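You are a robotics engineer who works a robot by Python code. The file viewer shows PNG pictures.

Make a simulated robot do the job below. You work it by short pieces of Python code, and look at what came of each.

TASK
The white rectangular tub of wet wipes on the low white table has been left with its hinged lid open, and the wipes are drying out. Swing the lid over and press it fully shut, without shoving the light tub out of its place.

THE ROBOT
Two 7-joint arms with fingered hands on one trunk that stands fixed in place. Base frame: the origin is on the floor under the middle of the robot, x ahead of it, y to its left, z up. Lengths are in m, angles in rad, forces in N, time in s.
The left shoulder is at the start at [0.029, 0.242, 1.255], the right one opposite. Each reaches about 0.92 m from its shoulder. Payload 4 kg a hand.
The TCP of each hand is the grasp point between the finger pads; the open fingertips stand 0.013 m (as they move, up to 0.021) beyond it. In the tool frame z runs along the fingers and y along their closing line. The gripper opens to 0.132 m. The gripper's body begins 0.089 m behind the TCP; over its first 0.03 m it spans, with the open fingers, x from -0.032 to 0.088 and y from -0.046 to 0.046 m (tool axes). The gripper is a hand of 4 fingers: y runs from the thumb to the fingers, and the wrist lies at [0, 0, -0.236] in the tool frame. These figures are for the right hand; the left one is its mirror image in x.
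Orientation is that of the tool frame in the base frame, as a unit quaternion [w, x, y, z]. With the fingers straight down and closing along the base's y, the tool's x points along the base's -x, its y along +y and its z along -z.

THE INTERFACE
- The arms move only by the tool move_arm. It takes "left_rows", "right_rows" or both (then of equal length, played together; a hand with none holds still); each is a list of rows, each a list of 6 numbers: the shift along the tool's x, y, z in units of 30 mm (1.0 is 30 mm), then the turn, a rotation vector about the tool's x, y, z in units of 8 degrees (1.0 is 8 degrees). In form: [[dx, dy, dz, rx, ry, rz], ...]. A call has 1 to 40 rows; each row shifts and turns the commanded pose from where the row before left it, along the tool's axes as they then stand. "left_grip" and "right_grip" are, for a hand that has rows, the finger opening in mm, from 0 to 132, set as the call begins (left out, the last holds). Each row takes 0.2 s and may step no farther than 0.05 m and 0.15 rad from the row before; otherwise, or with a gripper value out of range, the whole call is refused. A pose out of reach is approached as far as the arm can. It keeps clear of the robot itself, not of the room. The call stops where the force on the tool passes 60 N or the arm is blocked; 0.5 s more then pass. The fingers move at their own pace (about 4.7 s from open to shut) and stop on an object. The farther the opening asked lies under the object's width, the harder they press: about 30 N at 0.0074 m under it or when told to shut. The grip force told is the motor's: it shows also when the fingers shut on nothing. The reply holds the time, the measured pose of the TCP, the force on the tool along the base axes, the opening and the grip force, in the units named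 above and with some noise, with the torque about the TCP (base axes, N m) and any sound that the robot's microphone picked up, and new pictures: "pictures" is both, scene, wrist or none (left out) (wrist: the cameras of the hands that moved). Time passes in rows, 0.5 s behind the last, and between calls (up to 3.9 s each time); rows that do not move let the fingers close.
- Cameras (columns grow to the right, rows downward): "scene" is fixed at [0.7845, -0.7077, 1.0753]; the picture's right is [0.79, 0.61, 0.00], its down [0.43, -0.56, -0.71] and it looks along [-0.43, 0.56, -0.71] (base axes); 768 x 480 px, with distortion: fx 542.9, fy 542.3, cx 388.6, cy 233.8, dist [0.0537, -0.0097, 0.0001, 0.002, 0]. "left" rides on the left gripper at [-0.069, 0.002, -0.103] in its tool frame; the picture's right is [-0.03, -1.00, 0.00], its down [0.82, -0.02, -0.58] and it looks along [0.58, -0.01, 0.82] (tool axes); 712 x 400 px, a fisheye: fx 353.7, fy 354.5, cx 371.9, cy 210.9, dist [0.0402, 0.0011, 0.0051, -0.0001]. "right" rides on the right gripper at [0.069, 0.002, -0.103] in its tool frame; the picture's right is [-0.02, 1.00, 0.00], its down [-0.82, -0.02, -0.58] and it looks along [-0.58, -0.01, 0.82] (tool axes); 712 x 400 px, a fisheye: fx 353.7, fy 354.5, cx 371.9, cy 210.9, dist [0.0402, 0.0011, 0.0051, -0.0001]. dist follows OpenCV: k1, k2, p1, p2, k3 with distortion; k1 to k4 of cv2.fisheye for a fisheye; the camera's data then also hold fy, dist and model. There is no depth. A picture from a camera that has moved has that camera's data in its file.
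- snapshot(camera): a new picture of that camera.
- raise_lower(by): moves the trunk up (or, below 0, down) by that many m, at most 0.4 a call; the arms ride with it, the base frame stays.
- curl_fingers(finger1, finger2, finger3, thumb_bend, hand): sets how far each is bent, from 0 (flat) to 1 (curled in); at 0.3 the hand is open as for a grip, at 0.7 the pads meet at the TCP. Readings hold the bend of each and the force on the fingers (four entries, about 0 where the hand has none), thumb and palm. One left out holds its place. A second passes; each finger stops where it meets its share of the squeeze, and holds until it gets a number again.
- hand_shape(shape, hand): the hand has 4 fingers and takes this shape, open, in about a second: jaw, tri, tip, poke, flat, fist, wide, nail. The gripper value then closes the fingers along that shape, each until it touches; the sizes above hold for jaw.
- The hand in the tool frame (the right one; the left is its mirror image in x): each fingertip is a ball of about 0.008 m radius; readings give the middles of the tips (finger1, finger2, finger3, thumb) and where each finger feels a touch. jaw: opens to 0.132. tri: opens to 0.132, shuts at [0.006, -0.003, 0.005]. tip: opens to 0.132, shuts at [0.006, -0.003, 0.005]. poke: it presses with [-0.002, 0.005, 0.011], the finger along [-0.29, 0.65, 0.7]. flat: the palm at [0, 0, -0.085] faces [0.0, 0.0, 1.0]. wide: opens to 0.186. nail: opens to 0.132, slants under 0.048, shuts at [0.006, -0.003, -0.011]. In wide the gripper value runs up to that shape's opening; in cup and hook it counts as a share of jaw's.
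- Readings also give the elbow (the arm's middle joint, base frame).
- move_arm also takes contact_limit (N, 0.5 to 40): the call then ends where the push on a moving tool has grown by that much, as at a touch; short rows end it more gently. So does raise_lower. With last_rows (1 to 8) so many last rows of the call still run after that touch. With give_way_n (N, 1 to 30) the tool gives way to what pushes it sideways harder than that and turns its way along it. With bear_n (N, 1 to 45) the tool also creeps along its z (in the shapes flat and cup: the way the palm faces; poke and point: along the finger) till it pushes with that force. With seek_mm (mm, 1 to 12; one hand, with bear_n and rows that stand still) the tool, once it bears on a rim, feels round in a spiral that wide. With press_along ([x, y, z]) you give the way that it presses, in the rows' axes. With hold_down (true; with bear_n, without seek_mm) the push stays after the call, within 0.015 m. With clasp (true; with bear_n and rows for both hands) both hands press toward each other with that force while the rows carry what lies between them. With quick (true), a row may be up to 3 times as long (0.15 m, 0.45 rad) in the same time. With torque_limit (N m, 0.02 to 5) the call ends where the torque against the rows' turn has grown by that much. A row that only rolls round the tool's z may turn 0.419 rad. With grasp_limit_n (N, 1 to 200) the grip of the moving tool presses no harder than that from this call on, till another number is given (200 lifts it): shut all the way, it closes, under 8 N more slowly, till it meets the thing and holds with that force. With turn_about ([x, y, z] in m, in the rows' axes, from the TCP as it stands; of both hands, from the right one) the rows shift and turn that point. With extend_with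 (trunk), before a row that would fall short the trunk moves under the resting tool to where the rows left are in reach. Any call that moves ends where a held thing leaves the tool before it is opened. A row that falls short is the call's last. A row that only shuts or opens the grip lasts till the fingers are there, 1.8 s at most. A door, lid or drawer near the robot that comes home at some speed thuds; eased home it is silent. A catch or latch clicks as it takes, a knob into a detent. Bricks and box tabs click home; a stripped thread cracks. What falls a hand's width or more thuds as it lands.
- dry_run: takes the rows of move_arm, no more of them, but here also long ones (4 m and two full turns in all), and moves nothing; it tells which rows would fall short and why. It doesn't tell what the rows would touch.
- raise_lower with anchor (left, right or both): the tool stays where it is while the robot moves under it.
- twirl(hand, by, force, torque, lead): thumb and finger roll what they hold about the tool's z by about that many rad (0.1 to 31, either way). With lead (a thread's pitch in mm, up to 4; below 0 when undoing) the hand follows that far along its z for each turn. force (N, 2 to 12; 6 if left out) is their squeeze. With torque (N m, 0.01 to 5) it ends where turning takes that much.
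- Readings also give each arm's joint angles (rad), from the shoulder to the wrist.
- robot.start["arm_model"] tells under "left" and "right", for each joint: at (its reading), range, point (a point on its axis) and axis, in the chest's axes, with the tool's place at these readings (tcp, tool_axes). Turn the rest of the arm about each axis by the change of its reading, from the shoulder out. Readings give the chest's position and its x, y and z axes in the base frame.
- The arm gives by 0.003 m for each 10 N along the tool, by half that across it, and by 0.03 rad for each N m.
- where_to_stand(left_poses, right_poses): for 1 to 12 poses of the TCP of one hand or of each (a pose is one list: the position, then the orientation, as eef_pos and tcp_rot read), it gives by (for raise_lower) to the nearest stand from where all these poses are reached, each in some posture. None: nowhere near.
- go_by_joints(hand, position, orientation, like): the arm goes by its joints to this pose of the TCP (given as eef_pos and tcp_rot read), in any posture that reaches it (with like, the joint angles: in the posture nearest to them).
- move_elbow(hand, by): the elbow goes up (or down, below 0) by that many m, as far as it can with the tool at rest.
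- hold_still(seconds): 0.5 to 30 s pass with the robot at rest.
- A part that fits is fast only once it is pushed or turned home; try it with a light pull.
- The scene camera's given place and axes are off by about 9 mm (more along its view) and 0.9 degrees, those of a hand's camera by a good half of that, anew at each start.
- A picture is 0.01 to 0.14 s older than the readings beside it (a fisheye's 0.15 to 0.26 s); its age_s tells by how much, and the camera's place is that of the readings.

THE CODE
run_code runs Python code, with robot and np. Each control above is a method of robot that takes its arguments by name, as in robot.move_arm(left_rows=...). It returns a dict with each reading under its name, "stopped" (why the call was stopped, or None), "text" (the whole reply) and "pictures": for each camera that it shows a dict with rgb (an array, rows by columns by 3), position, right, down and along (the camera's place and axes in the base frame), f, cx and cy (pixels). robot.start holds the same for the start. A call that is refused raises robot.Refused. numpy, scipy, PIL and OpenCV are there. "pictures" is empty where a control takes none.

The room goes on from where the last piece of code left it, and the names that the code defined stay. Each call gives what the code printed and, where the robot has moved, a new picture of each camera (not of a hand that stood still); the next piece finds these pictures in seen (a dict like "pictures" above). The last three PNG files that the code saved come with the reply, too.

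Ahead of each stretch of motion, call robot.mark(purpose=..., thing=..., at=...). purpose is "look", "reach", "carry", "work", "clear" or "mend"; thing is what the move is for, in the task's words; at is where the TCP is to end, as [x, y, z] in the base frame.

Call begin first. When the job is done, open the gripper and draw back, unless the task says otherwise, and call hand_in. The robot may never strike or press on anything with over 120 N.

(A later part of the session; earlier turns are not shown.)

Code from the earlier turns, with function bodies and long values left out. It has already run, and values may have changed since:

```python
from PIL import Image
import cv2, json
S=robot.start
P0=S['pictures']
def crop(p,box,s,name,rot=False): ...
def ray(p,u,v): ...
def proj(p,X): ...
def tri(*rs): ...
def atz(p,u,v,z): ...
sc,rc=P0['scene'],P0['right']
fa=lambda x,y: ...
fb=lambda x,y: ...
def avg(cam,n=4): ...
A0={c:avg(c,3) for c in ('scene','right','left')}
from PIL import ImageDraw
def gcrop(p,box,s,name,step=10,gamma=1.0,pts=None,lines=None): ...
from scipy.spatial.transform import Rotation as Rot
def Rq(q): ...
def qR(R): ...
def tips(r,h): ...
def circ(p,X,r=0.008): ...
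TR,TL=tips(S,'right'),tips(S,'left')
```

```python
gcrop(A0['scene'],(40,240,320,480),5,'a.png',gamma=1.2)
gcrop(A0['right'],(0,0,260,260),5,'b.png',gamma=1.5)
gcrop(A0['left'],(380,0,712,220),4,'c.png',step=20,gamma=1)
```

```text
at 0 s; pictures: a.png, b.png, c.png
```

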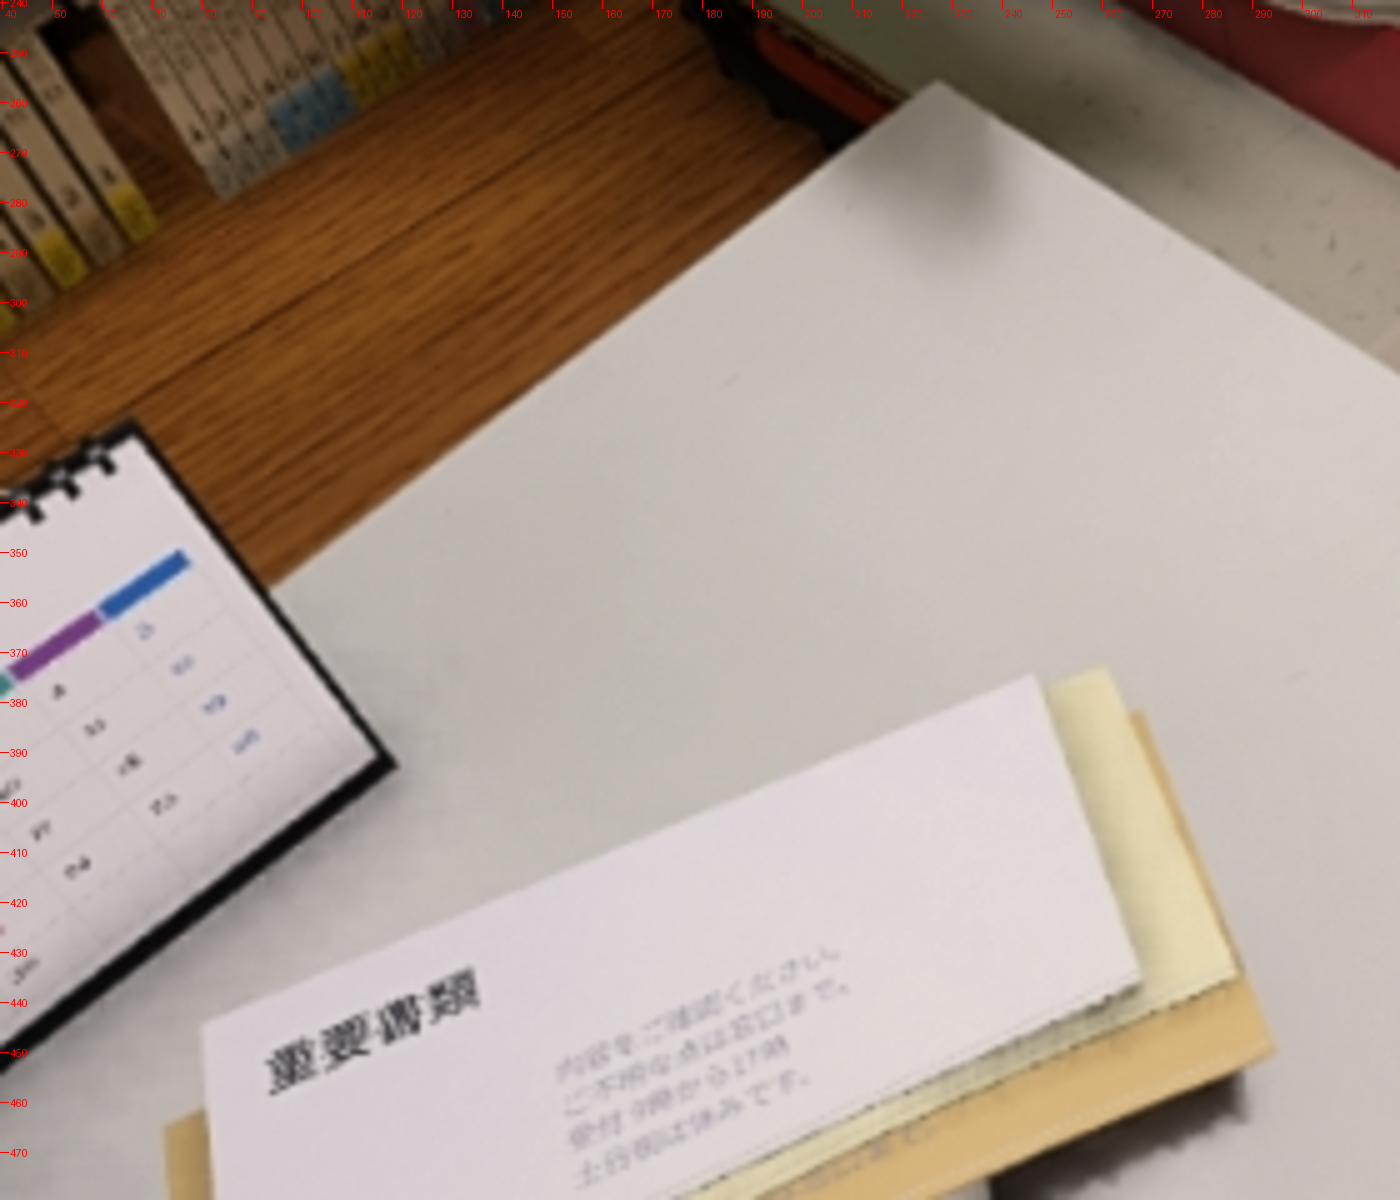

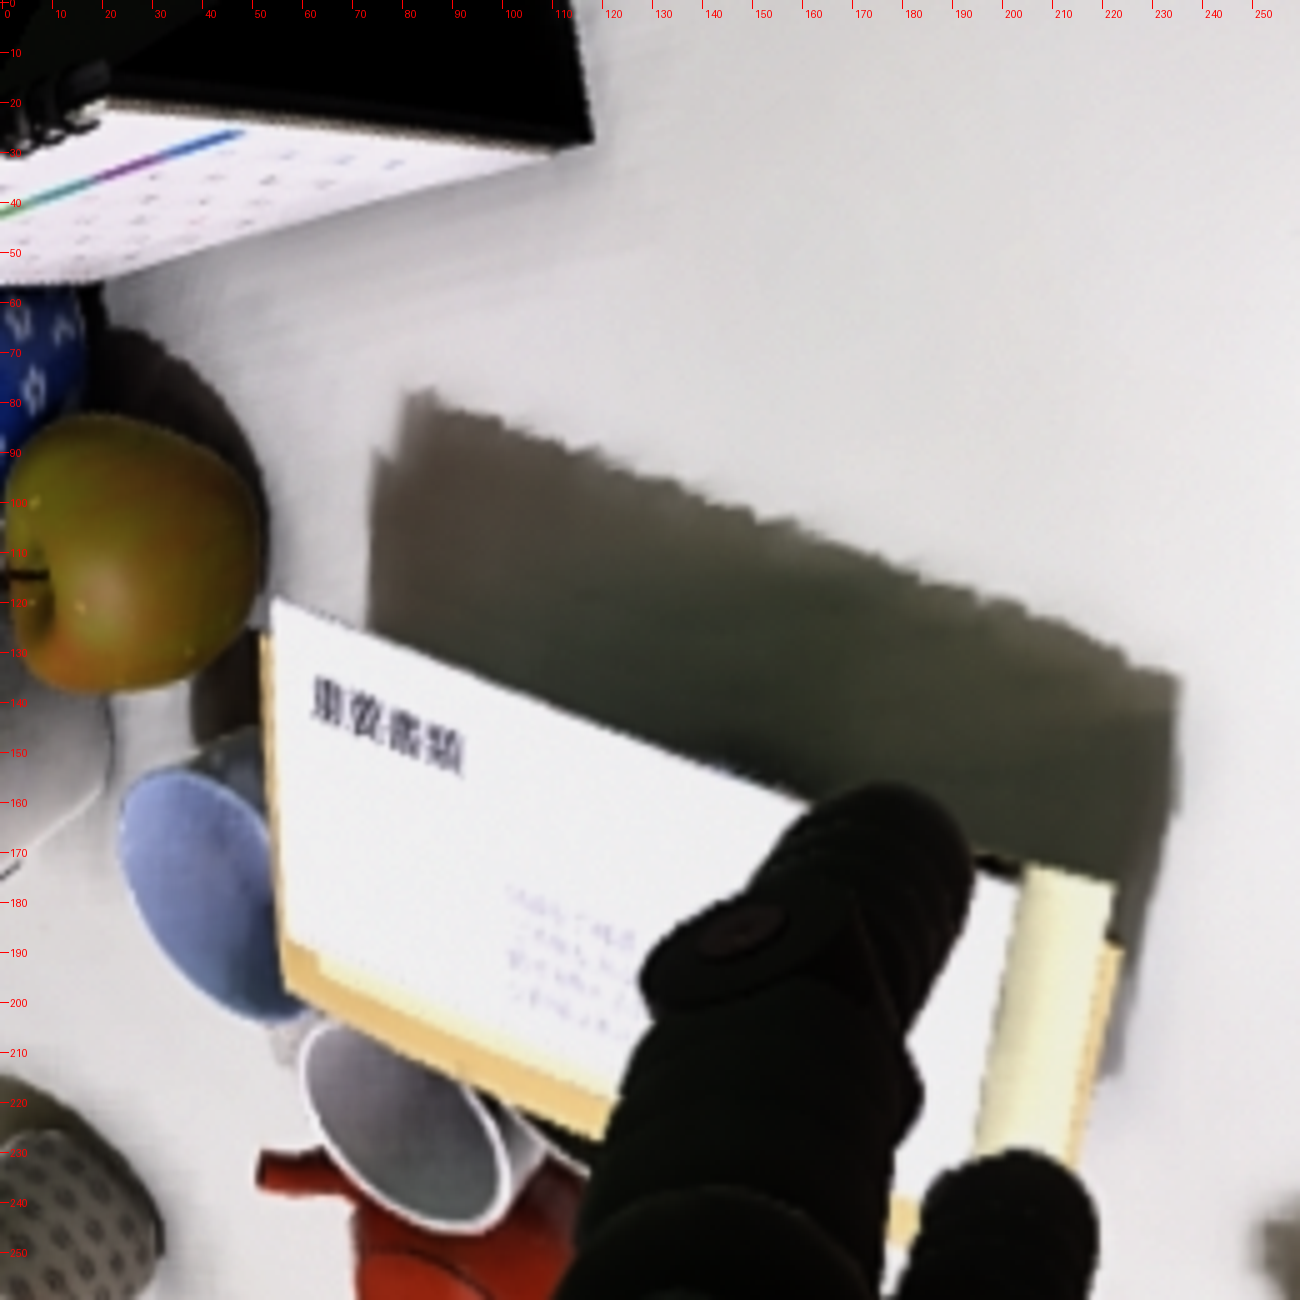

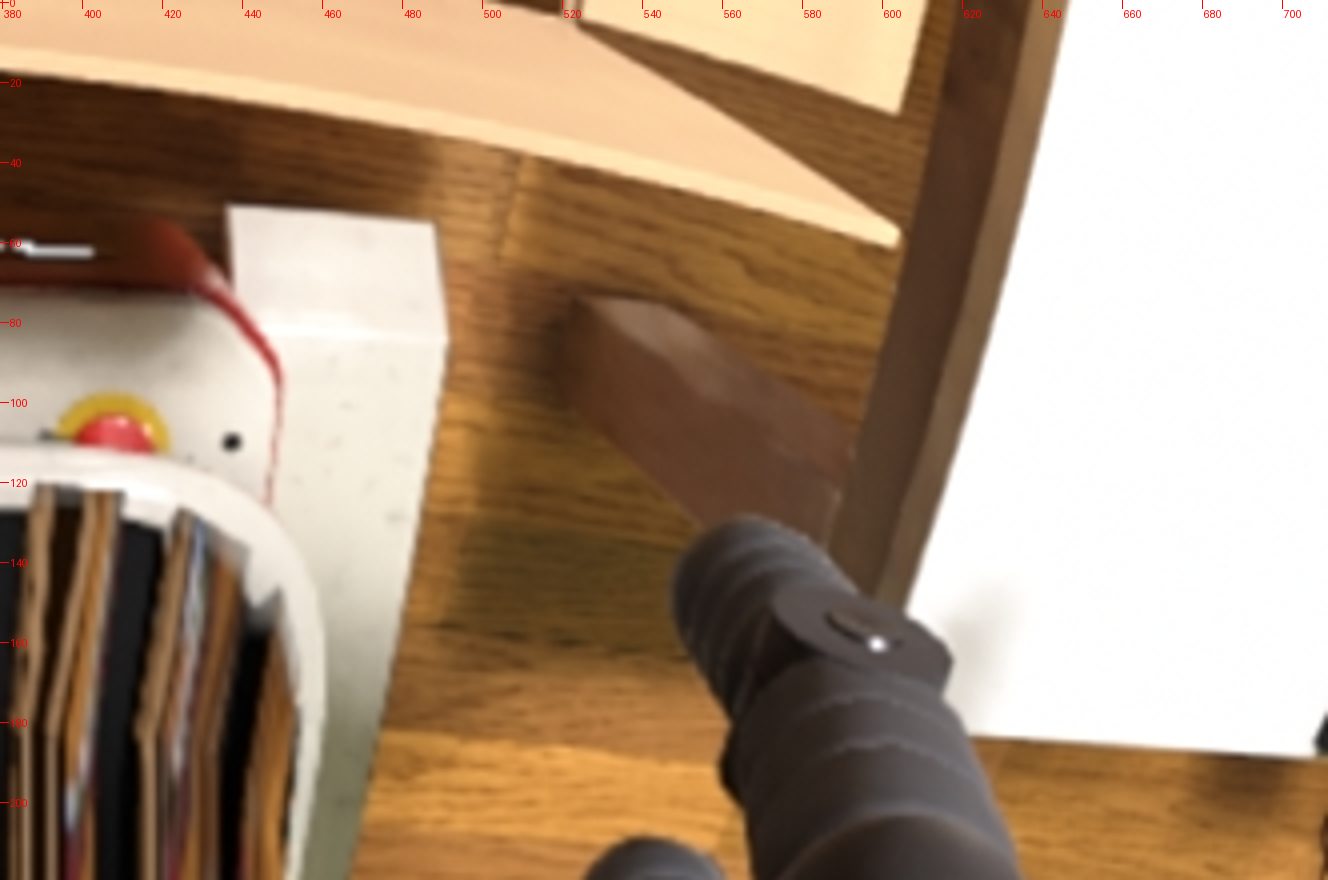

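```python
from scipy.optimize import least_squares
F=lambda x0,y0,s:(lambda x,y:(x0+x/s-.5,y0+y/s-.5))
s1=F(200,0,5); s2=F(320,230,5); s3=F(40,240,5); s0=F(0,0,2)
r1=F(100,100,2.5); r2=F(200,220,7); r3=F(340,30,3.5); r4=F(0,0,5); l1=F(100,100,2.5); l2=F(380,0,4)
nomR=np.array([[.018,.074,.005],[-.018,.074,.005],[-.018,-.074,.005],[.018,-.074,.005]]); nomL=nomR*[-1,1,1]
Rd=np.diag([-1.,1,-1])
TR=np.array(S['right_eef_pos'])+nomR@Rd.T; TL=np.array(S['left_eef_pos'])+nomL@Rd.T
known=[('scene',TR[0],s1(505,705)),('scene',TR[1],s1(601,752)),('scene',TR[2],s1(203,1043)),('scene',TR[3],s1(103,981)),
('scene',TL[0],s1(1244,205)),('scene',TL[2],s1(886,351)),('scene',TL[3],s1(983,390)),
('right',TR[0],r3(755,462)),('right',TR[1],r3(685,730)),('right',TR[2],r4(1010,1238)),('right',TR[3],r4(878,880)),
('left',TL[0],l1(184,110)),('left',TL[1],l1(243,308)),('left',TL[2],l1(1108,318)),('left',TL[3],l2(750,594))]
feat={
'lidTL':{'scene':s2(301,486),'right':r2(897,667)},
'lidTR':{'scene':s2(168,1052),'right':r2(203,868)},
'flap1':{'scene':s2(70,408),'right':r3(186,256),'left':l2(897,114)},
'flap2':{'scene':s2(334,107),'right':r3(612,326),'left':l2(585,20)},
'flap3':{'scene':s0(1290,829),'right':r3(373,1135)},
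'flapN':{'scene':s1(879,828),'right':r3(930,536),'left':l2(899,238)},
'flapF':{'scene':s0(1532,427),'right':r3(968,1272)},
'cal':{'scene':s3(399,767),'right':r4(595,142)},
'calblue':{'scene':s3(186,557),'right':r4(243,131)},
'env1':{'scene':s3(201,1026),'right':r4(273,598)},
'env2':{'scene':s3(1105,667),'right':r4(1115,884)},
'env3':{'scene':s3(1143,712),'right':r4(1123,946)},
'env4':{'scene':s3(164,1126),'right':r4(259,634)},
'screw':{'scene':s2(80,66),'left':l2(232,442)},
}
def adj(p,x):
    q=dict(p); B=np.stack([p['right'],p['down'],p['along']],1)
    u,_,vt=np.linalg.svd(B); B=u@vt
    q['position']=p['position']+B@x[:3]
    B2=B@Rot.from_rotvec(x[3:6]).as_matrix()
    q['right'],q['down'],q['along']=B2.T
    return q
cams=['scene','right','left']; names=list(feat)
X0=[tri(*[ray(A0[c],*uv) for c,uv in feat[n].items()])[0] for n in names]
def res(x):
    C={c:adj(A0[c],x[6*i:6*i+6]) for i,c in enumerate(cams)}
    r=[x[0:3]/[.008,.008,.012],x[3:6]/.015,x[6:9]/.004,x[9:12]/.008,x[12:15]/.004,x[15:18]/.008]
    for c,X,uv in known: r.append((proj(C[c],X)[0]-uv)/(0.7 if c=='scene' else 1.5))
    for i,n in enumerate(names):
        for c,uv in feat[n].items(): r.append((proj(C[c],x[18+3*i:21+3*i])[0]-uv)/.6)
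    return np.concatenate(r)
sol=least_squares(res,np.concatenate([np.zeros(18)]+X0),loss='soft_l1',x_scale=0.01)
print(sol.cost,sol.x[:18].reshape(3,6)); print(np.round(sol.fun,1))
for i,n in enumerate(names): print(n,sol.x[18+3*i:21+3*i])
CAL={c:sol.x[6*i:6*i+6] for i,c in enumerate(cams)}
C0={c:adj(A0[c],CAL[c]) for c in cams}
for z in (0.34,0.35,0.36,0.37,0.38):
    print(z,atz(C0['scene'],*s3(938,81),z),atz(C0['scene'],*s2(1280,1249),z),atz(C0['right'],*r3(66,5),z),atz(C0['right'],*r2(1232,1040),z),atz(C0['left'],*l2(1068,3),z))
```

```text
14.704014582990437 [[ 0.0046 -0.0024  0.001   0.0019  0.0168  0.0169]
 [ 0.0028 -0.005  -0.0052 -0.0033 -0.0018  0.012 ]
 [ 0.0016  0.0014 -0.0007 -0.0039 -0.0071  0.0074]]
[ 0.6 -0.3  0.1  0.1  1.1  1.1  0.7 -1.2 -1.3 -0.4 -0.2  1.5  0.4  0.4
 -0.2 -0.5 -0.9  0.9  0.7  0.3  0.7 -0.2 -0.1 -0.8  0.   0.5 -0.7 -0.
  0.9  0.  -0.  -1.2  0.1  0.4  0.1 -1.7 -0.3 -1.  -0.4  0.2  0.2  0.2
 -0.5 -1.2  0.1 -0.6  0.5  1.2  0.1 -0.  -0.1 -0.  -0.3  0.1  0.3  0.1
 -0.2  0.3  0.4 -0.1  0.3 -0.1 -0.9 -1.2 -1.1  0.5 -0.9 -0.1  0.3 -0.4
 -0.7 -0.4  0.1  2.1  0.3  0.2  0.   0.2 -0.   0.1  0.2  0.1 -0.1 -0.
  0.1  0.1  0.5  0.2 -0.4 -0.2  0.2  0.1 -0.2 -0.1 -0.3  0.   0.2  0.1
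 -0.7  0.1  0.5  0.2 -0.1 -0.   0.1  0.   0.2  0.1  0.   0.1]
lidTL [ 0.5402 -0.3874  0.5112]
lidTR [ 0.6039 -0.5193  0.5097]
flap1 [ 0.3816 -0.3105  0.3353]
flap2 [ 0.3916 -0.1755  0.3767]
flap3 [ 0.8538 -0.2091  0.3731]
flapN [ 0.3671 -0.1689  0.5478]
flapF [0.8784 0.1316 0.5035]
cal [ 0.2498 -0.6144  0.3699]
calblue [ 0.2273 -0.6227  0.466 ]
env1 [ 0.3233 -0.6891  0.4384]
env2 [ 0.4197 -0.495   0.4276]
env3 [ 0.4362 -0.4981  0.4257]
env4 [ 0.3328 -0.7071  0.4313]
screw [ 0.2127 -0.1164  0.2368]
0.34 [ 0.1443 -0.332   0.34  ] [ 0.8147 -0.3308  0.34  ] [ 0.296  -0.3467  0.34  ] [ 0.9568 -0.3479  0.34  ] [ 0.4328 -0.3679  0.34  ]
0.35 [ 0.153 -0.337  0.35 ] [ 0.8143 -0.3358  0.35  ] [ 0.2948 -0.3463  0.35  ] [ 0.939  -0.3475  0.35  ] [ 0.4319 -0.3595  0.35  ]
0.36 [ 0.1617 -0.3421  0.36  ] [ 0.8139 -0.3409  0.36  ] [ 0.2937 -0.346   0.36  ] [ 0.9212 -0.3471  0.36  ] [ 0.4311 -0.3512  0.36  ]
0.37 [ 0.1704 -0.3471  0.37  ] [ 0.8135 -0.3459  0.37  ] [ 0.2925 -0.3456  0.37  ] [ 0.9034 -0.3467  0.37  ] [ 0.4302 -0.3428  0.37  ]
0.38 [ 0.1792 -0.3522  0.38  ] [ 0.8132 -0.351   0.38  ] [ 0.2914 -0.3453  0.38  ] [ 0.8856 -0.3463  0.38  ] [ 0.4293 -0.3345  0.38  ]
at 0 s; pictures: none, as the robot has not moved
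```

```python
TLc=sol.x[18:21];TRc=sol.x[21:24]
h=(TLc-TRc);h[2]=0;h/=np.linalg.norm(h); n=np.array([h[1],-h[0],0]); M=(TLc+TRc)/2; O=M*[1,1,0]
loc=lambda X:np.array([(X-O)@n,(X-O)@h,X[2]])
print(n,h,M,np.degrees(np.arctan2(n[1],n[0])),np.linalg.norm(TLc-TRc))
def ath(p,uv,hv):
    o,d=ray(p,*uv); t=(hv-(o-O)@h)/(d@h); return loc(o+t*d)
W=np.linalg.norm(TLc-TRc)/2
print('lid outer bottom L',ath(C0['right'],r2(981,287),W),'R',ath(C0['right'],r2(377,517),-W))
print('lid inner bottom L',ath(C0['scene'],s2(372,697),W))
print('tri',loc(tri(ray(C0['scene'],*s2(368,697)),ray(C0['right'],*r2(981,287)))[0]))
for z in (0.405,0.41,0.415,0.42,0.425):
    print(z)
    print('  scene inner front',[loc(atz(C0['scene'],*s2(*q),z)) for q in [(682,830),(640,1230)]],'outer',[loc(atz(C0['scene'],*s2(*q),z)) for q in [(692,830)]])
    print('  right inner front',[loc(atz(C0['right'],*r2(*q),z)) for q in [(910,678),(1130,607)]])
    print('  scene outer left',[loc(atz(C0['scene'],*s2(*q),z)) for q in [(520,743),(650,766)]])
    print('  right outer left',[loc(atz(C0['right'],*r2(*q),z)) for q in [(992,350),(1160,540)]])
    print('  scene back outer',[loc(atz(C0['scene'],*s2(*q),z)) for q in [(363,790),(287,1160)]],'right inner',loc(atz(C0['scene'],*s2(400,1238),z)))
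print('bottom',[loc(atz(C0['right'],*r2(*q),0.367)) for q in [(495,370),(900,215),(1020,225),(1175,420)]])
```

```text
[0.9005 0.4349 0.    ] [-0.4349  0.9005  0.    ] [ 0.572  -0.4533  0.5104] 25.779912597228257 0.1464325198287847
lid outer bottom L [0.0128 0.0732 0.4175] R [ 0.0147 -0.0732  0.4143]
lid inner bottom L [0.0187 0.0732 0.4177]
tri [0.016  0.073  0.4156]
0.405
  scene inner front [array([0.1061, 0.0568, 0.405 ]), array([ 0.1059, -0.0489,  0.405 ])] outer [array([0.1087, 0.0573, 0.405 ])]
  right inner front [array([ 0.1161, -0.0087,  0.405 ]), array([0.1164, 0.0458, 0.405 ])]
  scene outer left [array([0.0599, 0.0743, 0.405 ]), array([0.0957, 0.0741, 0.405 ])]
  right outer left [array([0.0376, 0.0597, 0.405 ]), array([0.1004, 0.0616, 0.405 ])]
  scene back outer [array([0.02  , 0.0523, 0.405 ]), array([ 0.0194, -0.0486,  0.405 ])] right inner [ 0.0496 -0.0615  0.405 ]
0.41
  scene inner front [array([0.1059, 0.054 , 0.41  ]), array([ 0.1057, -0.0509,  0.41  ])] outer [array([0.1086, 0.0545, 0.41  ])]
  right inner front [array([ 0.1108, -0.0049,  0.41  ]), array([0.1111, 0.0488, 0.41  ])]
  scene outer left [array([0.0601, 0.0714, 0.41  ]), array([0.0957, 0.0711, 0.41  ])]
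  right outer left [array([0.0334, 0.0625, 0.41  ]), array([0.0953, 0.0645, 0.41  ])]
  scene back outer [array([0.0205, 0.0496, 0.41  ]), array([ 0.0198, -0.0506,  0.41  ])] right inner [ 0.0499 -0.0635  0.41  ]
0.415
  scene inner front [array([0.1058, 0.0512, 0.415 ]), array([ 0.1056, -0.0529,  0.415 ])] outer [array([0.1084, 0.0517, 0.415 ])]
  right inner front [array([ 0.1054, -0.001 ,  0.415 ]), array([0.1058, 0.0519, 0.415 ])]
  scene outer left [array([0.0603, 0.0685, 0.415 ]), array([0.0956, 0.0682, 0.415 ])]
  right outer left [array([0.0293, 0.0654, 0.415 ]), array([0.0903, 0.0673, 0.415 ])]
  scene back outer [array([0.021 , 0.0468, 0.415 ]), array([ 0.0203, -0.0526,  0.415 ])] right inner [ 0.0501 -0.0654  0.415 ]
0.42
  scene inner front [array([0.1056, 0.0484, 0.42  ]), array([ 0.1054, -0.0549,  0.42  ])] outer [array([0.1082, 0.0489, 0.42  ])]
  right inner front [array([0.1001, 0.0029, 0.42  ]), array([0.1005, 0.0549, 0.42  ])]
  scene outer left [array([0.0605, 0.0655, 0.42  ]), array([0.0955, 0.0653, 0.42  ])]
  right outer left [array([0.0252, 0.0682, 0.42  ]), array([0.0852, 0.0701, 0.42  ])]
  scene back outer [array([0.0214, 0.044 , 0.42  ]), array([ 0.0208, -0.0546,  0.42  ])] right inner [ 0.0504 -0.0673  0.42  ]
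0.425
  scene inner front [array([0.1055, 0.0456, 0.425 ]), array([ 0.1053, -0.0569,  0.425 ])] outer [array([0.108 , 0.0461, 0.425 ])]
  right inner front [array([0.0948, 0.0067, 0.425 ]), array([0.0952, 0.058 , 0.425 ])]
  scene outer left [array([0.0607, 0.0626, 0.425 ]), array([0.0954, 0.0624, 0.425 ])]
  right outer left [array([0.021 , 0.0711, 0.425 ]), array([0.0801, 0.0729, 0.425 ])]
  scene back outer [array([0.0219, 0.0413, 0.425 ]), array([ 0.0213, -0.0566,  0.425 ])] right inner [ 0.0507 -0.0692  0.425 ]
bottom [array([ 0.0253, -0.0625,  0.367 ]), array([0.0277, 0.0413, 0.367 ]), array([0.0412, 0.0614, 0.367 ]), array([0.1057, 0.0621, 0.367 ])]
at 0 s; pictures: none, as the robot has not moved
```

```python
Z=np.array([0,0,1.])
wld=lambda a,b,z:O+a*n+b*h+z*Z
def Rt(al):
    a=np.radians(al); z=np.sin(a)*n-np.cos(a)*Z; return np.stack([h,np.cross(z,h),z],1)
for al in (0,15,25,35,45):
    ps=[list(map(float,p))+qR(Rt(al)) for p in (wld(-0.04,0,0.495),wld(0.06,0,0.48),wld(0.10,0,0.42))]
    r=robot.where_to_stand(right_poses=ps); print(al,r['text'])
```

```text
0 by: -0.4
15 by: -0.4
25 by: -0.4
35 by: -0.4
45 by: -0.4
at 0 s; pictures: scene
```

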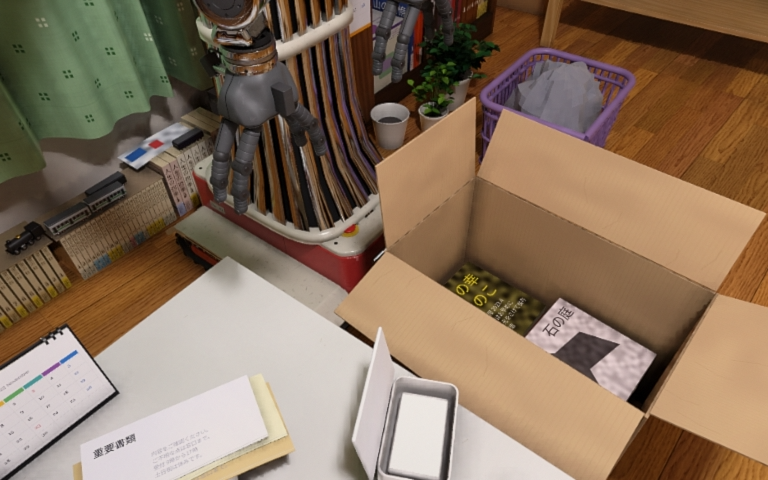

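```python
AM=S['arm_model']
def fk(hand,q,cp,cR):
    m=AM[hand]; R=np.eye(3); t=np.zeros(3); pts=[]
    for i in range(7):
        p=np.array(m['point'][i]); a=np.array(m['axis'][i]); a=a/np.linalg.norm(a)
        pts.append(R@p+t)
        Ri=Rot.from_rotvec(a*(q[i]-m['at'][i])).as_matrix()
        t=R@(p-Ri@p)+t; R=R@Ri
    return cp+cR@(R@np.array(m['tcp'])+t), cR@R@np.array(m['tool_axes']).T, cp+np.array(pts)@cR.T
cp0=np.array(S['chest position']); cR0=np.array(S['chest axes']).T
print(fk('right',AM['right']['at'],cp0,cR0)[:2])
def ik(hand,p,R,q0,cp,cR,w=0.002):
    rg=np.array(AM[hand]['range']); q0=np.clip(q0,rg[:,0]+.051,rg[:,1]-.051)
    def f(q):
        a,b,_=fk(hand,q,cp,cR); return np.concatenate([a-p,0.3*Rot.from_matrix(b@R.T).as_rotvec(),w*(q-q0)])
    s=least_squares(f,q0,bounds=(rg[:,0]+.05,rg[:,1]-.05)); return s.x,np.linalg.norm(s.fun[:6])
for hand in ('left','right'):
    q=np.array(AM[hand]['at'])
    for d in np.arange(0.05,0.41,0.05):
        q,e=ik(hand,np.array(S[hand+'_eef_pos']),Rd,q,cp0-d*Z,cR0); print(hand,round(d,2),np.round(q,2),round(e,4),fk(hand,q,cp0-d*Z,cR0)[2][3])
for al in (15,25,35):
    for d in (0.25,0.3,0.35,0.4):
        q,e=ik('right',wld(.1,0,.42),Rt(al),np.array(AM['right']['at']),cp0-d*Z,cR0); print(al,d,np.round(q,2),round(e,4))
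def rows_between(p0,R0,poses):
    rows=[]
    for p,R in poses:
        rows.append([float(v) for v in np.concatenate([R0.T@(p-p0)/0.03,Rot.from_matrix(R0.T@R).as_rotvec()/np.radians(8)])]); p0,R0=p,R
    return rows
print(robot.dry_run(right_rows=rows_between(np.array(S['right_eef_pos']),Rd,[(wld(-.05,0,.5),Rt(30)),(wld(.1,0,.42),Rt(30))]))['text'])
print('flap far',tri(ray(C0['scene'],*s1(1377,485)),ray(C0['left'],192,11)))
```

```text
(array([ 0.3257, -0.3388,  0.6332]), array([[-1.    , -0.0004, -0.0001],
       [-0.0004,  1.    , -0.0009],
       [ 0.0001, -0.0009, -1.    ]]))
left 0.05 [ 0.07 -0.12 -0.64  1.69 -0.08 -1.79  2.2 ] 0.0 [0.0652 0.1823 0.857 ]
left 0.1 [ 0.09 -0.14 -0.64  1.81 -0.08 -1.94  2.19] 0.0 [0.0722 0.1753 0.8091]
left 0.15 [-0.04 -0.35 -0.5   1.92 -0.38 -1.96  1.91] 0.0173 [0.0303 0.1068 0.7768]
left 0.2 [-0.08 -0.35 -0.54  2.04 -0.42 -1.96  1.9 ] 0.0507 [0.0179 0.1058 0.7274]
left 0.25 [-0.11 -0.35 -0.59  2.14 -0.46 -1.96  1.88] 0.0834 [0.0063 0.1046 0.6785]
left 0.3 [-0.14 -0.35 -0.65  2.25 -0.51 -1.96  1.86] 0.1157 [-0.0042  0.1033  0.6299]
left 0.35 [-0.17 -0.35 -0.71  2.34 -0.57 -1.96  1.85] 0.1477 [-0.0134  0.1019  0.5815]
left 0.4 [-0.19 -0.35 -0.78  2.42 -0.63 -1.96  1.83] 0.1798 [-0.0214  0.1004  0.5333]
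right 0.05 [-0.02  0.77 -0.46  1.84  0.66 -1.42 -1.05] 0.0 [ 0.0412 -0.4799  0.9415]
right 0.1 [-0.02  0.83 -0.41  1.98  0.72 -1.52 -1.  ] 0.0 [ 0.0427 -0.4958  0.9069]
right 0.15 [-0.01  0.89 -0.35  2.1   0.79 -1.62 -0.95] 0.0 [ 0.0478 -0.5092  0.8717]
right 0.2 [ 0.03  0.93 -0.3   2.19  0.88 -1.73 -0.91] 0.0 [ 0.0565 -0.5199  0.8356]
right 0.25 [ 0.09  0.96 -0.24  2.27  0.99 -1.84 -0.86] 0.0 [ 0.0692 -0.528   0.7983]
right 0.3 [ 0.18  0.98 -0.19  2.33  1.12 -1.95 -0.8 ] 0.0 [ 0.0868 -0.5331  0.7601]
right 0.35 [ 0.34  1.09 -0.24  2.36  1.3  -1.96 -0.7 ] 0.0 [ 0.1079 -0.5525  0.7521]
right 0.4 [ 0.56  1.19 -0.34  2.37  1.49 -1.96 -0.62] 0.0 [ 0.1251 -0.5661  0.7469]
15 0.25 [ 0.96  0.31 -0.35  0.18  0.72 -0.89 -0.83] 0.0209
15 0.3 [ 1.    0.33 -0.35  0.25  0.7  -1.03 -0.79] 0.0007
15 0.35 [ 0.87  0.41 -0.31  0.67  0.66 -1.26 -0.62] 0.0001
15 0.4 [ 0.85  0.45 -0.28  0.85  0.65 -1.41 -0.56] 0.0
25 0.25 [ 0.91  0.33 -0.23  0.19  0.86 -0.8  -1.01] 0.0075
25 0.3 [ 0.76  0.41 -0.23  0.63  0.78 -1.02 -0.77] 0.0001
25 0.35 [ 0.71  0.46 -0.21  0.87  0.75 -1.17 -0.65] 0.0
25 0.4 [ 0.71  0.49 -0.19  1.02  0.74 -1.3  -0.57] 0.0
35 0.25 [ 0.82  0.35 -0.1   0.27  1.02 -0.75 -1.22] 0.0007
35 0.3 [ 0.64  0.43 -0.14  0.75  0.91 -0.93 -0.87] 0.0001
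35 0.35 [ 0.59  0.48 -0.13  0.97  0.86 -1.05 -0.73] 0.0
35 0.4 [ 0.59  0.51 -0.11  1.12  0.84 -1.17 -0.63] 0.0
right hand would fall short: row 1, 2 (row 1: the arm is stretched; short by 0.058 m and 0.262 rad; the last pose is in reach with the trunk moved by -0.3 m; with extend_with the robot looks for a place from which the rows are in reach)
right fingertips at the last pose, as now bent (base frame): [[0.713, -0.366, 0.454], [0.729, -0.398, 0.454], [0.614, -0.454, 0.38], [0.598, -0.421, 0.38]]
flap far (array([0.3885, 0.1021, 0.548 ]), [0.0006426988987234251, 0.0006426988987233347])
at 0 s; pictures: scene
```

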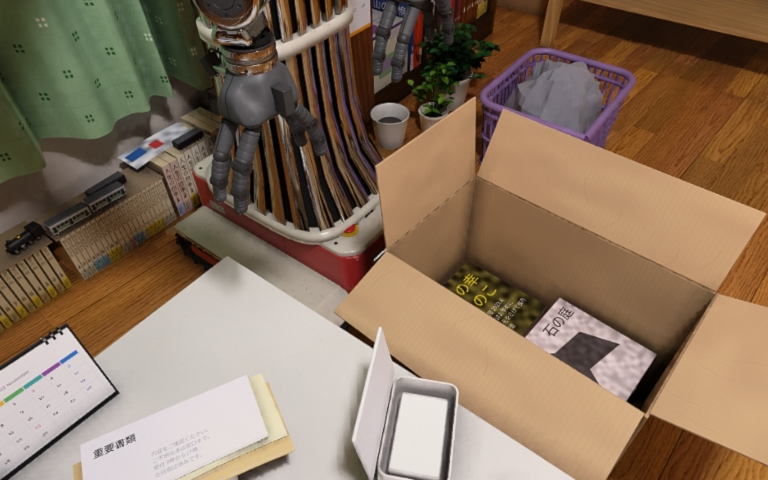

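```python
Rf=np.stack([[0,1,0],np.cross([1,0,0],[0,1,0]),[1,0,0]],1).astype(float)
for z in (0.8,0.95):
    for x in (0.88,0.92,0.96,1.0,1.05,1.1,1.2):
        print(z,x,robot.where_to_stand(right_poses=[[x,-0.242,z]+qR(Rf)])['text'])
```

```text
0.8 0.88 by: -0.4
0.8 0.92 by: -0.4
0.8 0.96 by: -0.4
0.8 1.0 by: -0.4
0.8 1.05 by: None
0.8 1.1 by: None
0.8 1.2 by: None
0.95 0.88 by: -0.3
0.95 0.92 by: -0.4
0.95 0.96 by: -0.4
0.95 1.0 by: -0.4
0.95 1.05 by: None
0.95 1.1 by: None
0.95 1.2 by: None
at 0 s; pictures: scene
```

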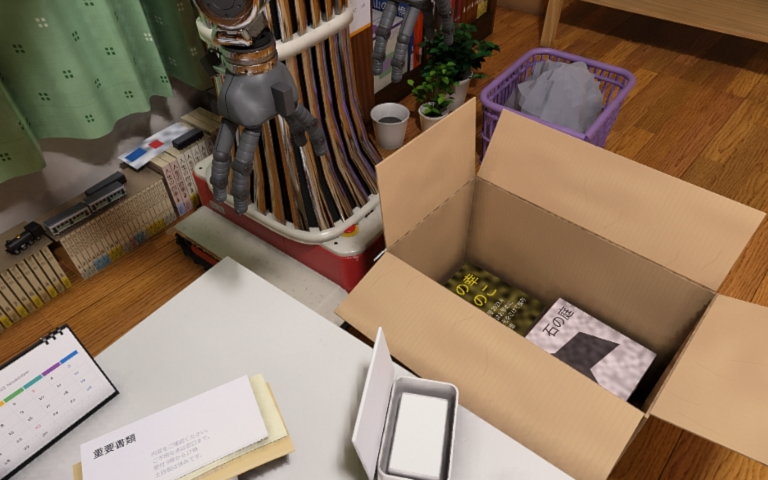

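```python
from scipy.spatial.transform import Slerp
def ease(N): 
    t=np.arange(1,N+1)/N; return 0.5*t+0.5*(3*t**2-2*t**3)
def path(p0,R0,p1,R1,N):
    sl=Slerp([0,1],Rot.from_matrix([R0,R1])); return [(p0+(p1-p0)*s,sl(min(s,1)).as_matrix()) for s in ease(N)]
pL0=np.array(S['left_eef_pos']); pR0=np.array(S['right_eef_pos'])
az=np.radians(-30); ax=np.array([np.sin(az),-np.cos(az),0])
RL1=Rot.from_rotvec(ax*np.radians(38)).as_matrix()@Rd
pL1=np.array([0.35,0.04,0.885])+RL1[:,2]*0.236
pR1=wld(-0.10,0.01,0.60); RR1=Rt(28)
print(pL1,RL1[:,2],pR1)
for hand,p,R,p0 in (('left',pL1,RL1,pL0),('right',pR1,RR1,pR0)):
  for fw,pit in ((0,0),(0.07,12)):
    q=np.array(AM[hand]['at'])
    for a,b in path(p0,Rd,p,R,8): q,e=ik(hand,a,b,q,cp0,cR0)
    print(hand,np.round(q,2),round(e,4))
    for s in np.linspace(0.1,1,10):
        c=cp0+s*np.array([fw,0,-0.32]); cR=Rot.from_rotvec([0,np.radians(pit*s),0]).as_matrix()@cR0
        q,e=ik(hand,p,R,q,c,cR)
    print('  ',fw,np.round(q,2),round(e,4),fk(hand,q,c,cR)[2][3])
rowsL=rows_between(pL0,Rd,path(pL0,Rd,pL1,RL1,12)); rowsR=rows_between(pR0,Rd,path(pR0,Rd,pR1,RR1,12))
print(np.max(np.linalg.norm(np.array(rowsR)[:,3:],axis=1))*np.radians(8))
print(robot.dry_run(left_rows=rowsL,right_rows=rowsR)['text'])
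```

```text
[ 0.4758 -0.0326  0.699 ] [ 0.5332 -0.3078 -0.788 ] [ 0.4776 -0.4878  0.6   ]
left [ 0.1  -0.01 -0.58  1.55 -0.02 -0.95  2.17] 0.0
   0 [ 0.43 -0.2  -0.54  2.13  0.01 -1.91  2.15] 0.0 [0.1845 0.1576 0.6277]
left [ 0.1  -0.01 -0.58  1.55 -0.02 -0.95  2.17] 0.0
   0.07 [ 0.4  -0.35 -0.59  2.33 -0.25 -1.96  1.97] 0.0039 [0.1728 0.1047 0.6123]
right [ 0.2   0.55 -0.03  0.91  1.05 -0.85 -1.03] 0.0
   0 [ 0.05  0.91  0.22  1.79  1.13 -1.43 -0.39] 0.0 [ 0.0611 -0.5261  0.7244]
right [ 0.2   0.55 -0.03  0.91  1.05 -0.85 -1.03] 0.0
   0.07 [-0.08  0.92  0.47  1.99  1.2  -1.41 -0.37] 0.0 [ 0.0594 -0.5326  0.7303]
0.12557208514576407
every row is in reach
left fingertips at the last pose, as now bent (base frame): [[0.499, 0.037, 0.684], [0.469, 0.034, 0.664], [0.455, -0.106, 0.71], [0.486, -0.103, 0.729]]
right fingertips at the last pose, as now bent (base frame): [[0.53, -0.443, 0.632], [0.546, -0.476, 0.632], [0.428, -0.533, 0.562], [0.412, -0.5, 0.562]]
at 0 s; pictures: scene
```

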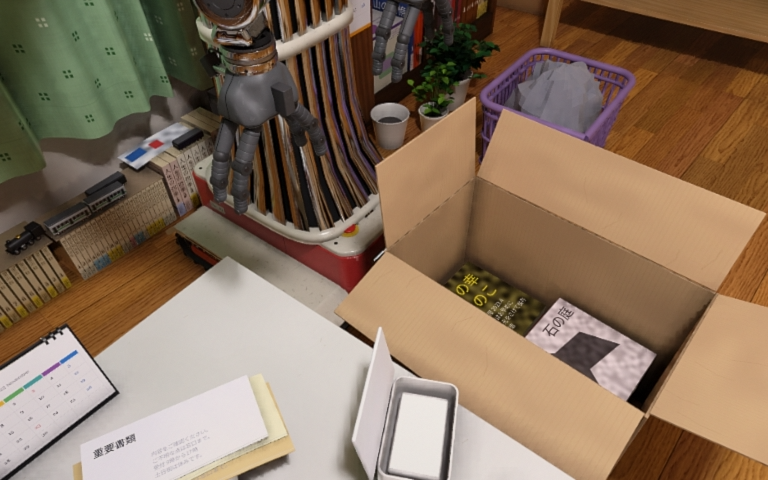

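```python
for wr,azd,tl in (([0.39,0.12,0.87],-15,42),([0.39,0.16,0.86],-10,42),([0.41,0.12,0.86],-20,45)):
    az=np.radians(azd); ax=np.array([np.sin(az),-np.cos(az),0])
    RL1=Rot.from_rotvec(ax*np.radians(tl)).as_matrix()@Rot.from_rotvec([0,0,0.35]).as_matrix()@Rd
    pL1=np.array(wr)+RL1[:,2]*0.236; print(pL1)
    for fw,pit in ((0,0),(0.07,12)):
        q=np.array(AM['left']['at'])
        for a,b in path(pL0,Rd,pL1,RL1,8): q,e=ik('left',a,b,q,cp0,cR0)
        for s in np.linspace(0.1,1,10):
            c=cp0+s*np.array([fw,0,-0.30]); cR=Rot.from_rotvec([0,np.radians(pit*s),0]).as_matrix()@cR0
            q,e=ik('left',pL1,RL1,q,c,cR)
        print('  ',fw,np.round(q,2),round(e,4),fk('left',q,c,cR)[2][3])
```

```text
[0.5425 0.0791 0.6946]
   0 [ 0.4  -0.05 -0.35  2.11  0.   -1.74  2.29] 0.0 [0.1809 0.214  0.6357]
   0.07 [ 0.46 -0.09 -0.39  2.33 -0.09 -1.83  2.26] 0.0 [0.2018 0.2003 0.6139]
[0.5455 0.1326 0.6846]
   0 [ 0.38  0.06 -0.3   2.14  0.06 -1.72  2.28] 0.0 [0.175  0.2561 0.6319]
   0.07 [ 0.44  0.04 -0.32  2.36 -0.01 -1.81  2.26] 0.0 [0.197  0.2475 0.6099]
[0.5668 0.0629 0.6931]
   0 [ 0.42 -0.05 -0.33  2.03  0.07 -1.62  2.31] 0.0 [0.1868 0.2131 0.6386]
   0.07 [ 0.48 -0.09 -0.36  2.26 -0.02 -1.72  2.29] 0.0 [0.2068 0.2003 0.6156]
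at 0 s; pictures: none, as the robot has not moved
```

```python
az=np.radians(-15); ax=np.array([np.sin(az),-np.cos(az),0])
RL1=Rot.from_rotvec(ax*np.radians(42)).as_matrix()@Rot.from_rotvec([0,0,0.2]).as_matrix()@Rd
pL1=np.array([0.39,0.15,0.87])+RL1[:,2]*0.236
rowsL=rows_between(pL0,Rd,path(pL0,Rd,pL1,RL1,13)); rowsR=rows_between(pR0,Rd,path(pR0,Rd,pR1,RR1,13))
d=robot.dry_run(left_rows=rowsL,right_rows=rowsR)['text']; print(d)
assert d.startswith('every row')
robot.mark(purpose='reach',thing='hinged lid of the wet wipes tub',at=[float(v) for v in pR1])
r=robot.move_arm(left_rows=rowsL,right_rows=rowsR,right_grip=0,grasp_limit_n=15); print(r['text'])
if not r['stopped']:
    r=robot.raise_lower(by=-0.31,anchor='both'); print(r['text'])
```

```text
every row is in reach
left fingertips at the last pose, as now bent (base frame): [[0.551, 0.183, 0.681], [0.524, 0.174, 0.66], [0.537, 0.033, 0.704], [0.565, 0.042, 0.726]]
right fingertips at the last pose, as now bent (base frame): [[0.53, -0.443, 0.632], [0.546, -0.475, 0.632], [0.428, -0.532, 0.562], [0.412, -0.5, 0.562]]
clock: 4.0
left_eef_pos: [0.5412, 0.107, 0.6971]
left_tcp_rot: [0.332, -0.094, 0.93, -0.125]
left_contact_force: [-0.5, 0.7, -0.6]
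left_wrist_torque: [0.02, 0.03, 0.02]
left_width: 0.1319
left_finger_force: 0.2
left_shape: jaw
left_bend: [0.3, 0.3, 0.3, 0.3]
left_finger forces: [0.0, 0.0, 0.0, 0.0, 0.0, 0.0]
left_fingertips: [[-0.018, 0.0742, 0.005], [0.0178, 0.0735, 0.0053], [0.018, -0.0735, 0.0047], [-0.0181, -0.0751, 0.0051]]
left_joint angles: [0.112, 0.101, -0.387, 1.539, 0.016, -0.852, 2.194]
left_elbow: [0.0859, 0.2653, 0.9053]
right_eef_pos: [0.4786, -0.4887, 0.6018]
right_tcp_rot: [0.129, 0.517, 0.821, 0.204]
right_contact_force: [-0.7, -1.0, -0.2]
right_wrist_torque: [0.0, 0.03, 0.04]
right_width: 0.0358
right_finger_force: 0.1
right_shape: jaw
right_bend: [0.6, 0.6, 0.6, 0.58]
right_finger forces: [0.0, 0.0, 0.0, 0.0, 0.0, 0.0]
right_fingertips: [[0.0186, 0.0251, 0.0063], [-0.0174, 0.0258, 0.0053], [-0.018, -0.0249, 0.0062], [0.0184, -0.0274, 0.0056]]
right_joint angles: [0.195, 0.56, -0.045, 0.927, 1.059, -0.855, -1.007]
right_elbow: [0.1078, -0.4264, 0.9627]
left joints allow a turn about the tool's z of: [6.283, -0.698]
right joints allow a turn about the tool's z of: [5.236, -2.094]
trunk travel left (down, up): [-0.481, 0.274]
chest position: [0.0088, 0.0002, 1.2539]
chest axes: [[0.9994, 0.0, -0.0349], [0.0, 1.0, 0.0], [0.0349, 0.0, 0.9994]]
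clock: 9.7
left_eef_pos: [0.5423, 0.1076, 0.6978]
left_tcp_rot: [0.334, -0.093, 0.929, -0.127]
left_contact_force: [-1.2, 0.0, 0.1]
left_wrist_torque: [0.0, 0.03, 0.01]
left_width: 0.1319
left_finger_force: 0.0
left_shape: jaw
left_bend: [0.3, 0.3, 0.3, 0.3]
left_finger forces: [0.0, 0.0, 0.0, 0.1, 0.0, 0.0]
left_fingertips: [[-0.018, 0.0742, 0.005], [0.0178, 0.0735, 0.0053], [0.018, -0.0735, 0.0047], [-0.0181, -0.0751, 0.0051]]
left_joint angles: [0.588, 0.031, -0.36, 2.375, 0.044, -1.899, 2.189]
left_elbow: [0.2212, 0.2404, 0.6081]
right_eef_pos: [0.4775, -0.4899, 0.6027]
right_tcp_rot: [0.128, 0.516, 0.822, 0.203]
right_contact_force: [0.4, -0.4, 0.8]
right_wrist_torque: [-0.01, -0.02, 0.01]
right_width: 0.0002
right_finger_force: 3.4
right_shape: jaw
right_bend: [0.71, 0.71, 0.71, 0.7]
right_finger forces: [0.1, 0.0, 0.0, 0.0, 0.1, 0.1]
right_fingertips: [[0.0183, 0.0052, 0.0052], [-0.0184, 0.0062, 0.004], [-0.0182, -0.0072, 0.0044], [0.0179, -0.0077, 0.0049]]
right_joint angles: [-0.037, 0.941, 0.464, 1.976, 1.206, -1.372, -0.365]
right_elbow: [0.056, -0.5362, 0.7491]
trunk travel left (down, up): [-0.171, 0.584]
chest position: [0.0787, 0.0008, 0.9453]
chest axes: [[0.953, 0.0, -0.303], [0.0, 1.0, 0.0], [0.303, 0.0, 0.953]]
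at 10 s; pictures: scene, right, left
```

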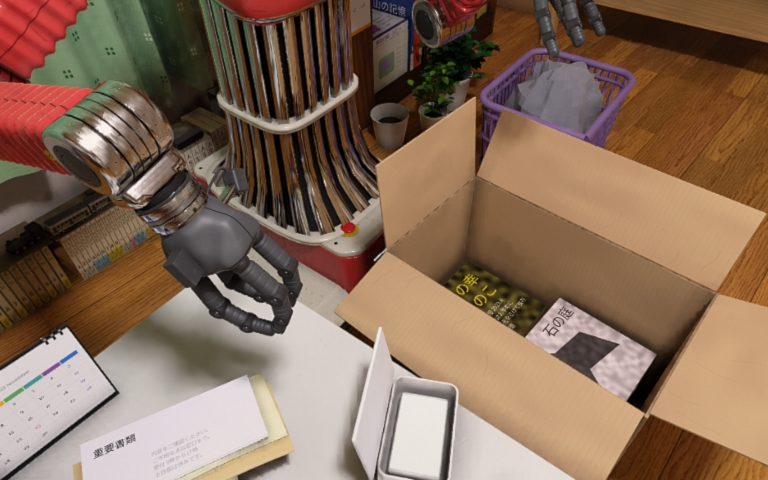

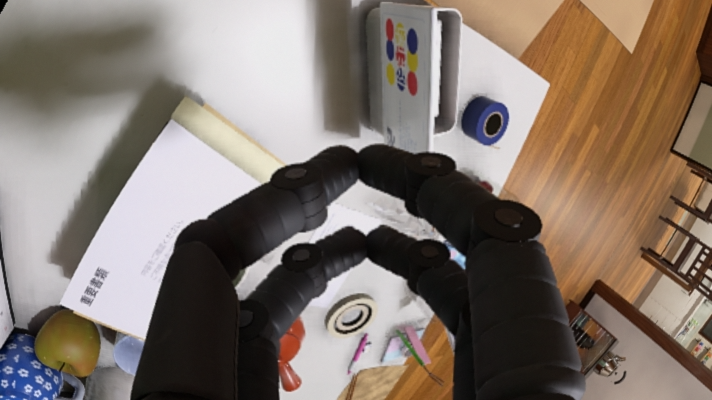

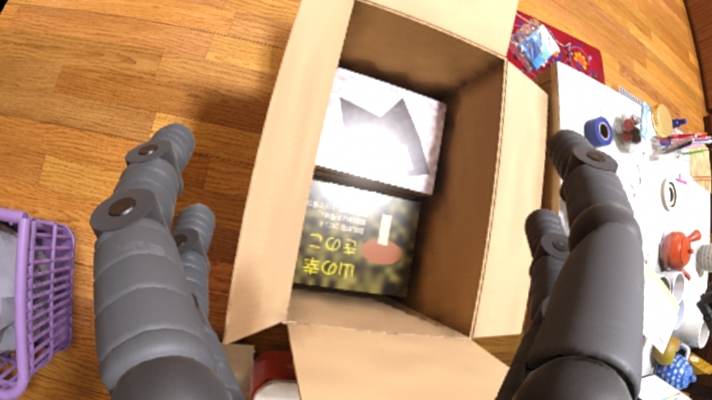

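```python
A1={c:avg(c,3) for c in ('scene','right','left')}; C1={c:adj(A1[c],CAL[c]) for c in A1}
pR=np.array(r['right_eef_pos']); RR=Rq(r['right_tcp_rot'])
def tool_at(uv,x):
    o,d=ray(C1['right'],*uv); o=RR.T@(o-pR); d=RR.T@d; return o+d*(x-o[0])/d[0]
for nm,uv,x in (('f1 DIP',(431,162),.027),('f1 PIP',(509,215),.028),('th DIP',(294,173),.027),('f2 DIP',(430,251),-.009),('f3 DIP',(301,255),-.009),('f3 PIP',(243,317),-.008)): print(nm,tool_at(uv,x))
H=np.array([0.018,0.417])
def lidbox(th,H=H,L=0.0955,t0=0.0,t1=0.004,W=0.0732):
    a=np.radians(th); u=np.array([np.cos(a),np.sin(a)]); m=np.array([-u[1],u[0]]); out=[]
    for t in (t0,t1):
        out.append(np.array([wld((H+u*l+m*t)[0],b,(H+u*l+m*t)[1]) for l,b in ((0,W),(L,W),(L,-W),(0,-W),(0,W))]))
    return out
rim=np.array([wld(a,b,0.4155) for a,b in ((.021,.068),(.1085,.068),(.1085,-.068),(.021,-.068),(.021,.068))])
def dens(L): return np.vstack([np.linspace(L[i],L[i+1],10) for i in range(len(L)-1)])
gcrop(C1['right'],(330,0,520,170),6,'a.png',lines=[proj(C1['right'],dens(L)) for L in lidbox(100)+[rim]])
gcrop(C1['scene'],(150,180,480,480),4,'b.png',gamma=.7,pts=circ(C1['scene'],tips(r,'right')),lines=[proj(C1['scene'],dens(L)) for L in lidbox(100)+[rim]])
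gcrop(C1['left'],(500,80,712,320),4,'c.png',lines=[proj(C1['left'],dens(L)) for L in lidbox(100)+[rim]])
cp1=np.array(r['chest position']); cR1=np.array(r['chest axes']).T
for al in (0,5,10,15,20):
    q,e=ik('right',wld(.098,0,.43),Rt(al),np.array(r['right_joint angles']),cp1,cR1); print(al,np.round(q,2),round(e,4))
```

```text
f1 DIP [ 0.027   0.0221 -0.0113]
f1 PIP [ 0.028   0.0367 -0.0406]
th DIP [ 0.027  -0.0189 -0.0148]
f2 DIP [-0.009   0.0238 -0.0111]
f3 DIP [-0.009  -0.0231 -0.011 ]
f3 PIP [-0.008  -0.0374 -0.0405]
0 [ 1.04  0.41 -0.31  0.82  0.51 -1.5  -0.52] 0.0001
5 [ 0.96  0.44 -0.27  0.93  0.56 -1.46 -0.51] 0.0001
10 [ 0.89  0.47 -0.24  1.02  0.6  -1.41 -0.51] 0.0001
15 [ 0.83  0.49 -0.2   1.09  0.65 -1.35 -0.53] 0.0001
20 [ 0.76  0.5  -0.16  1.15  0.7  -1.28 -0.55] 0.0
at 10 s; pictures: a.png, b.png, c.png
```

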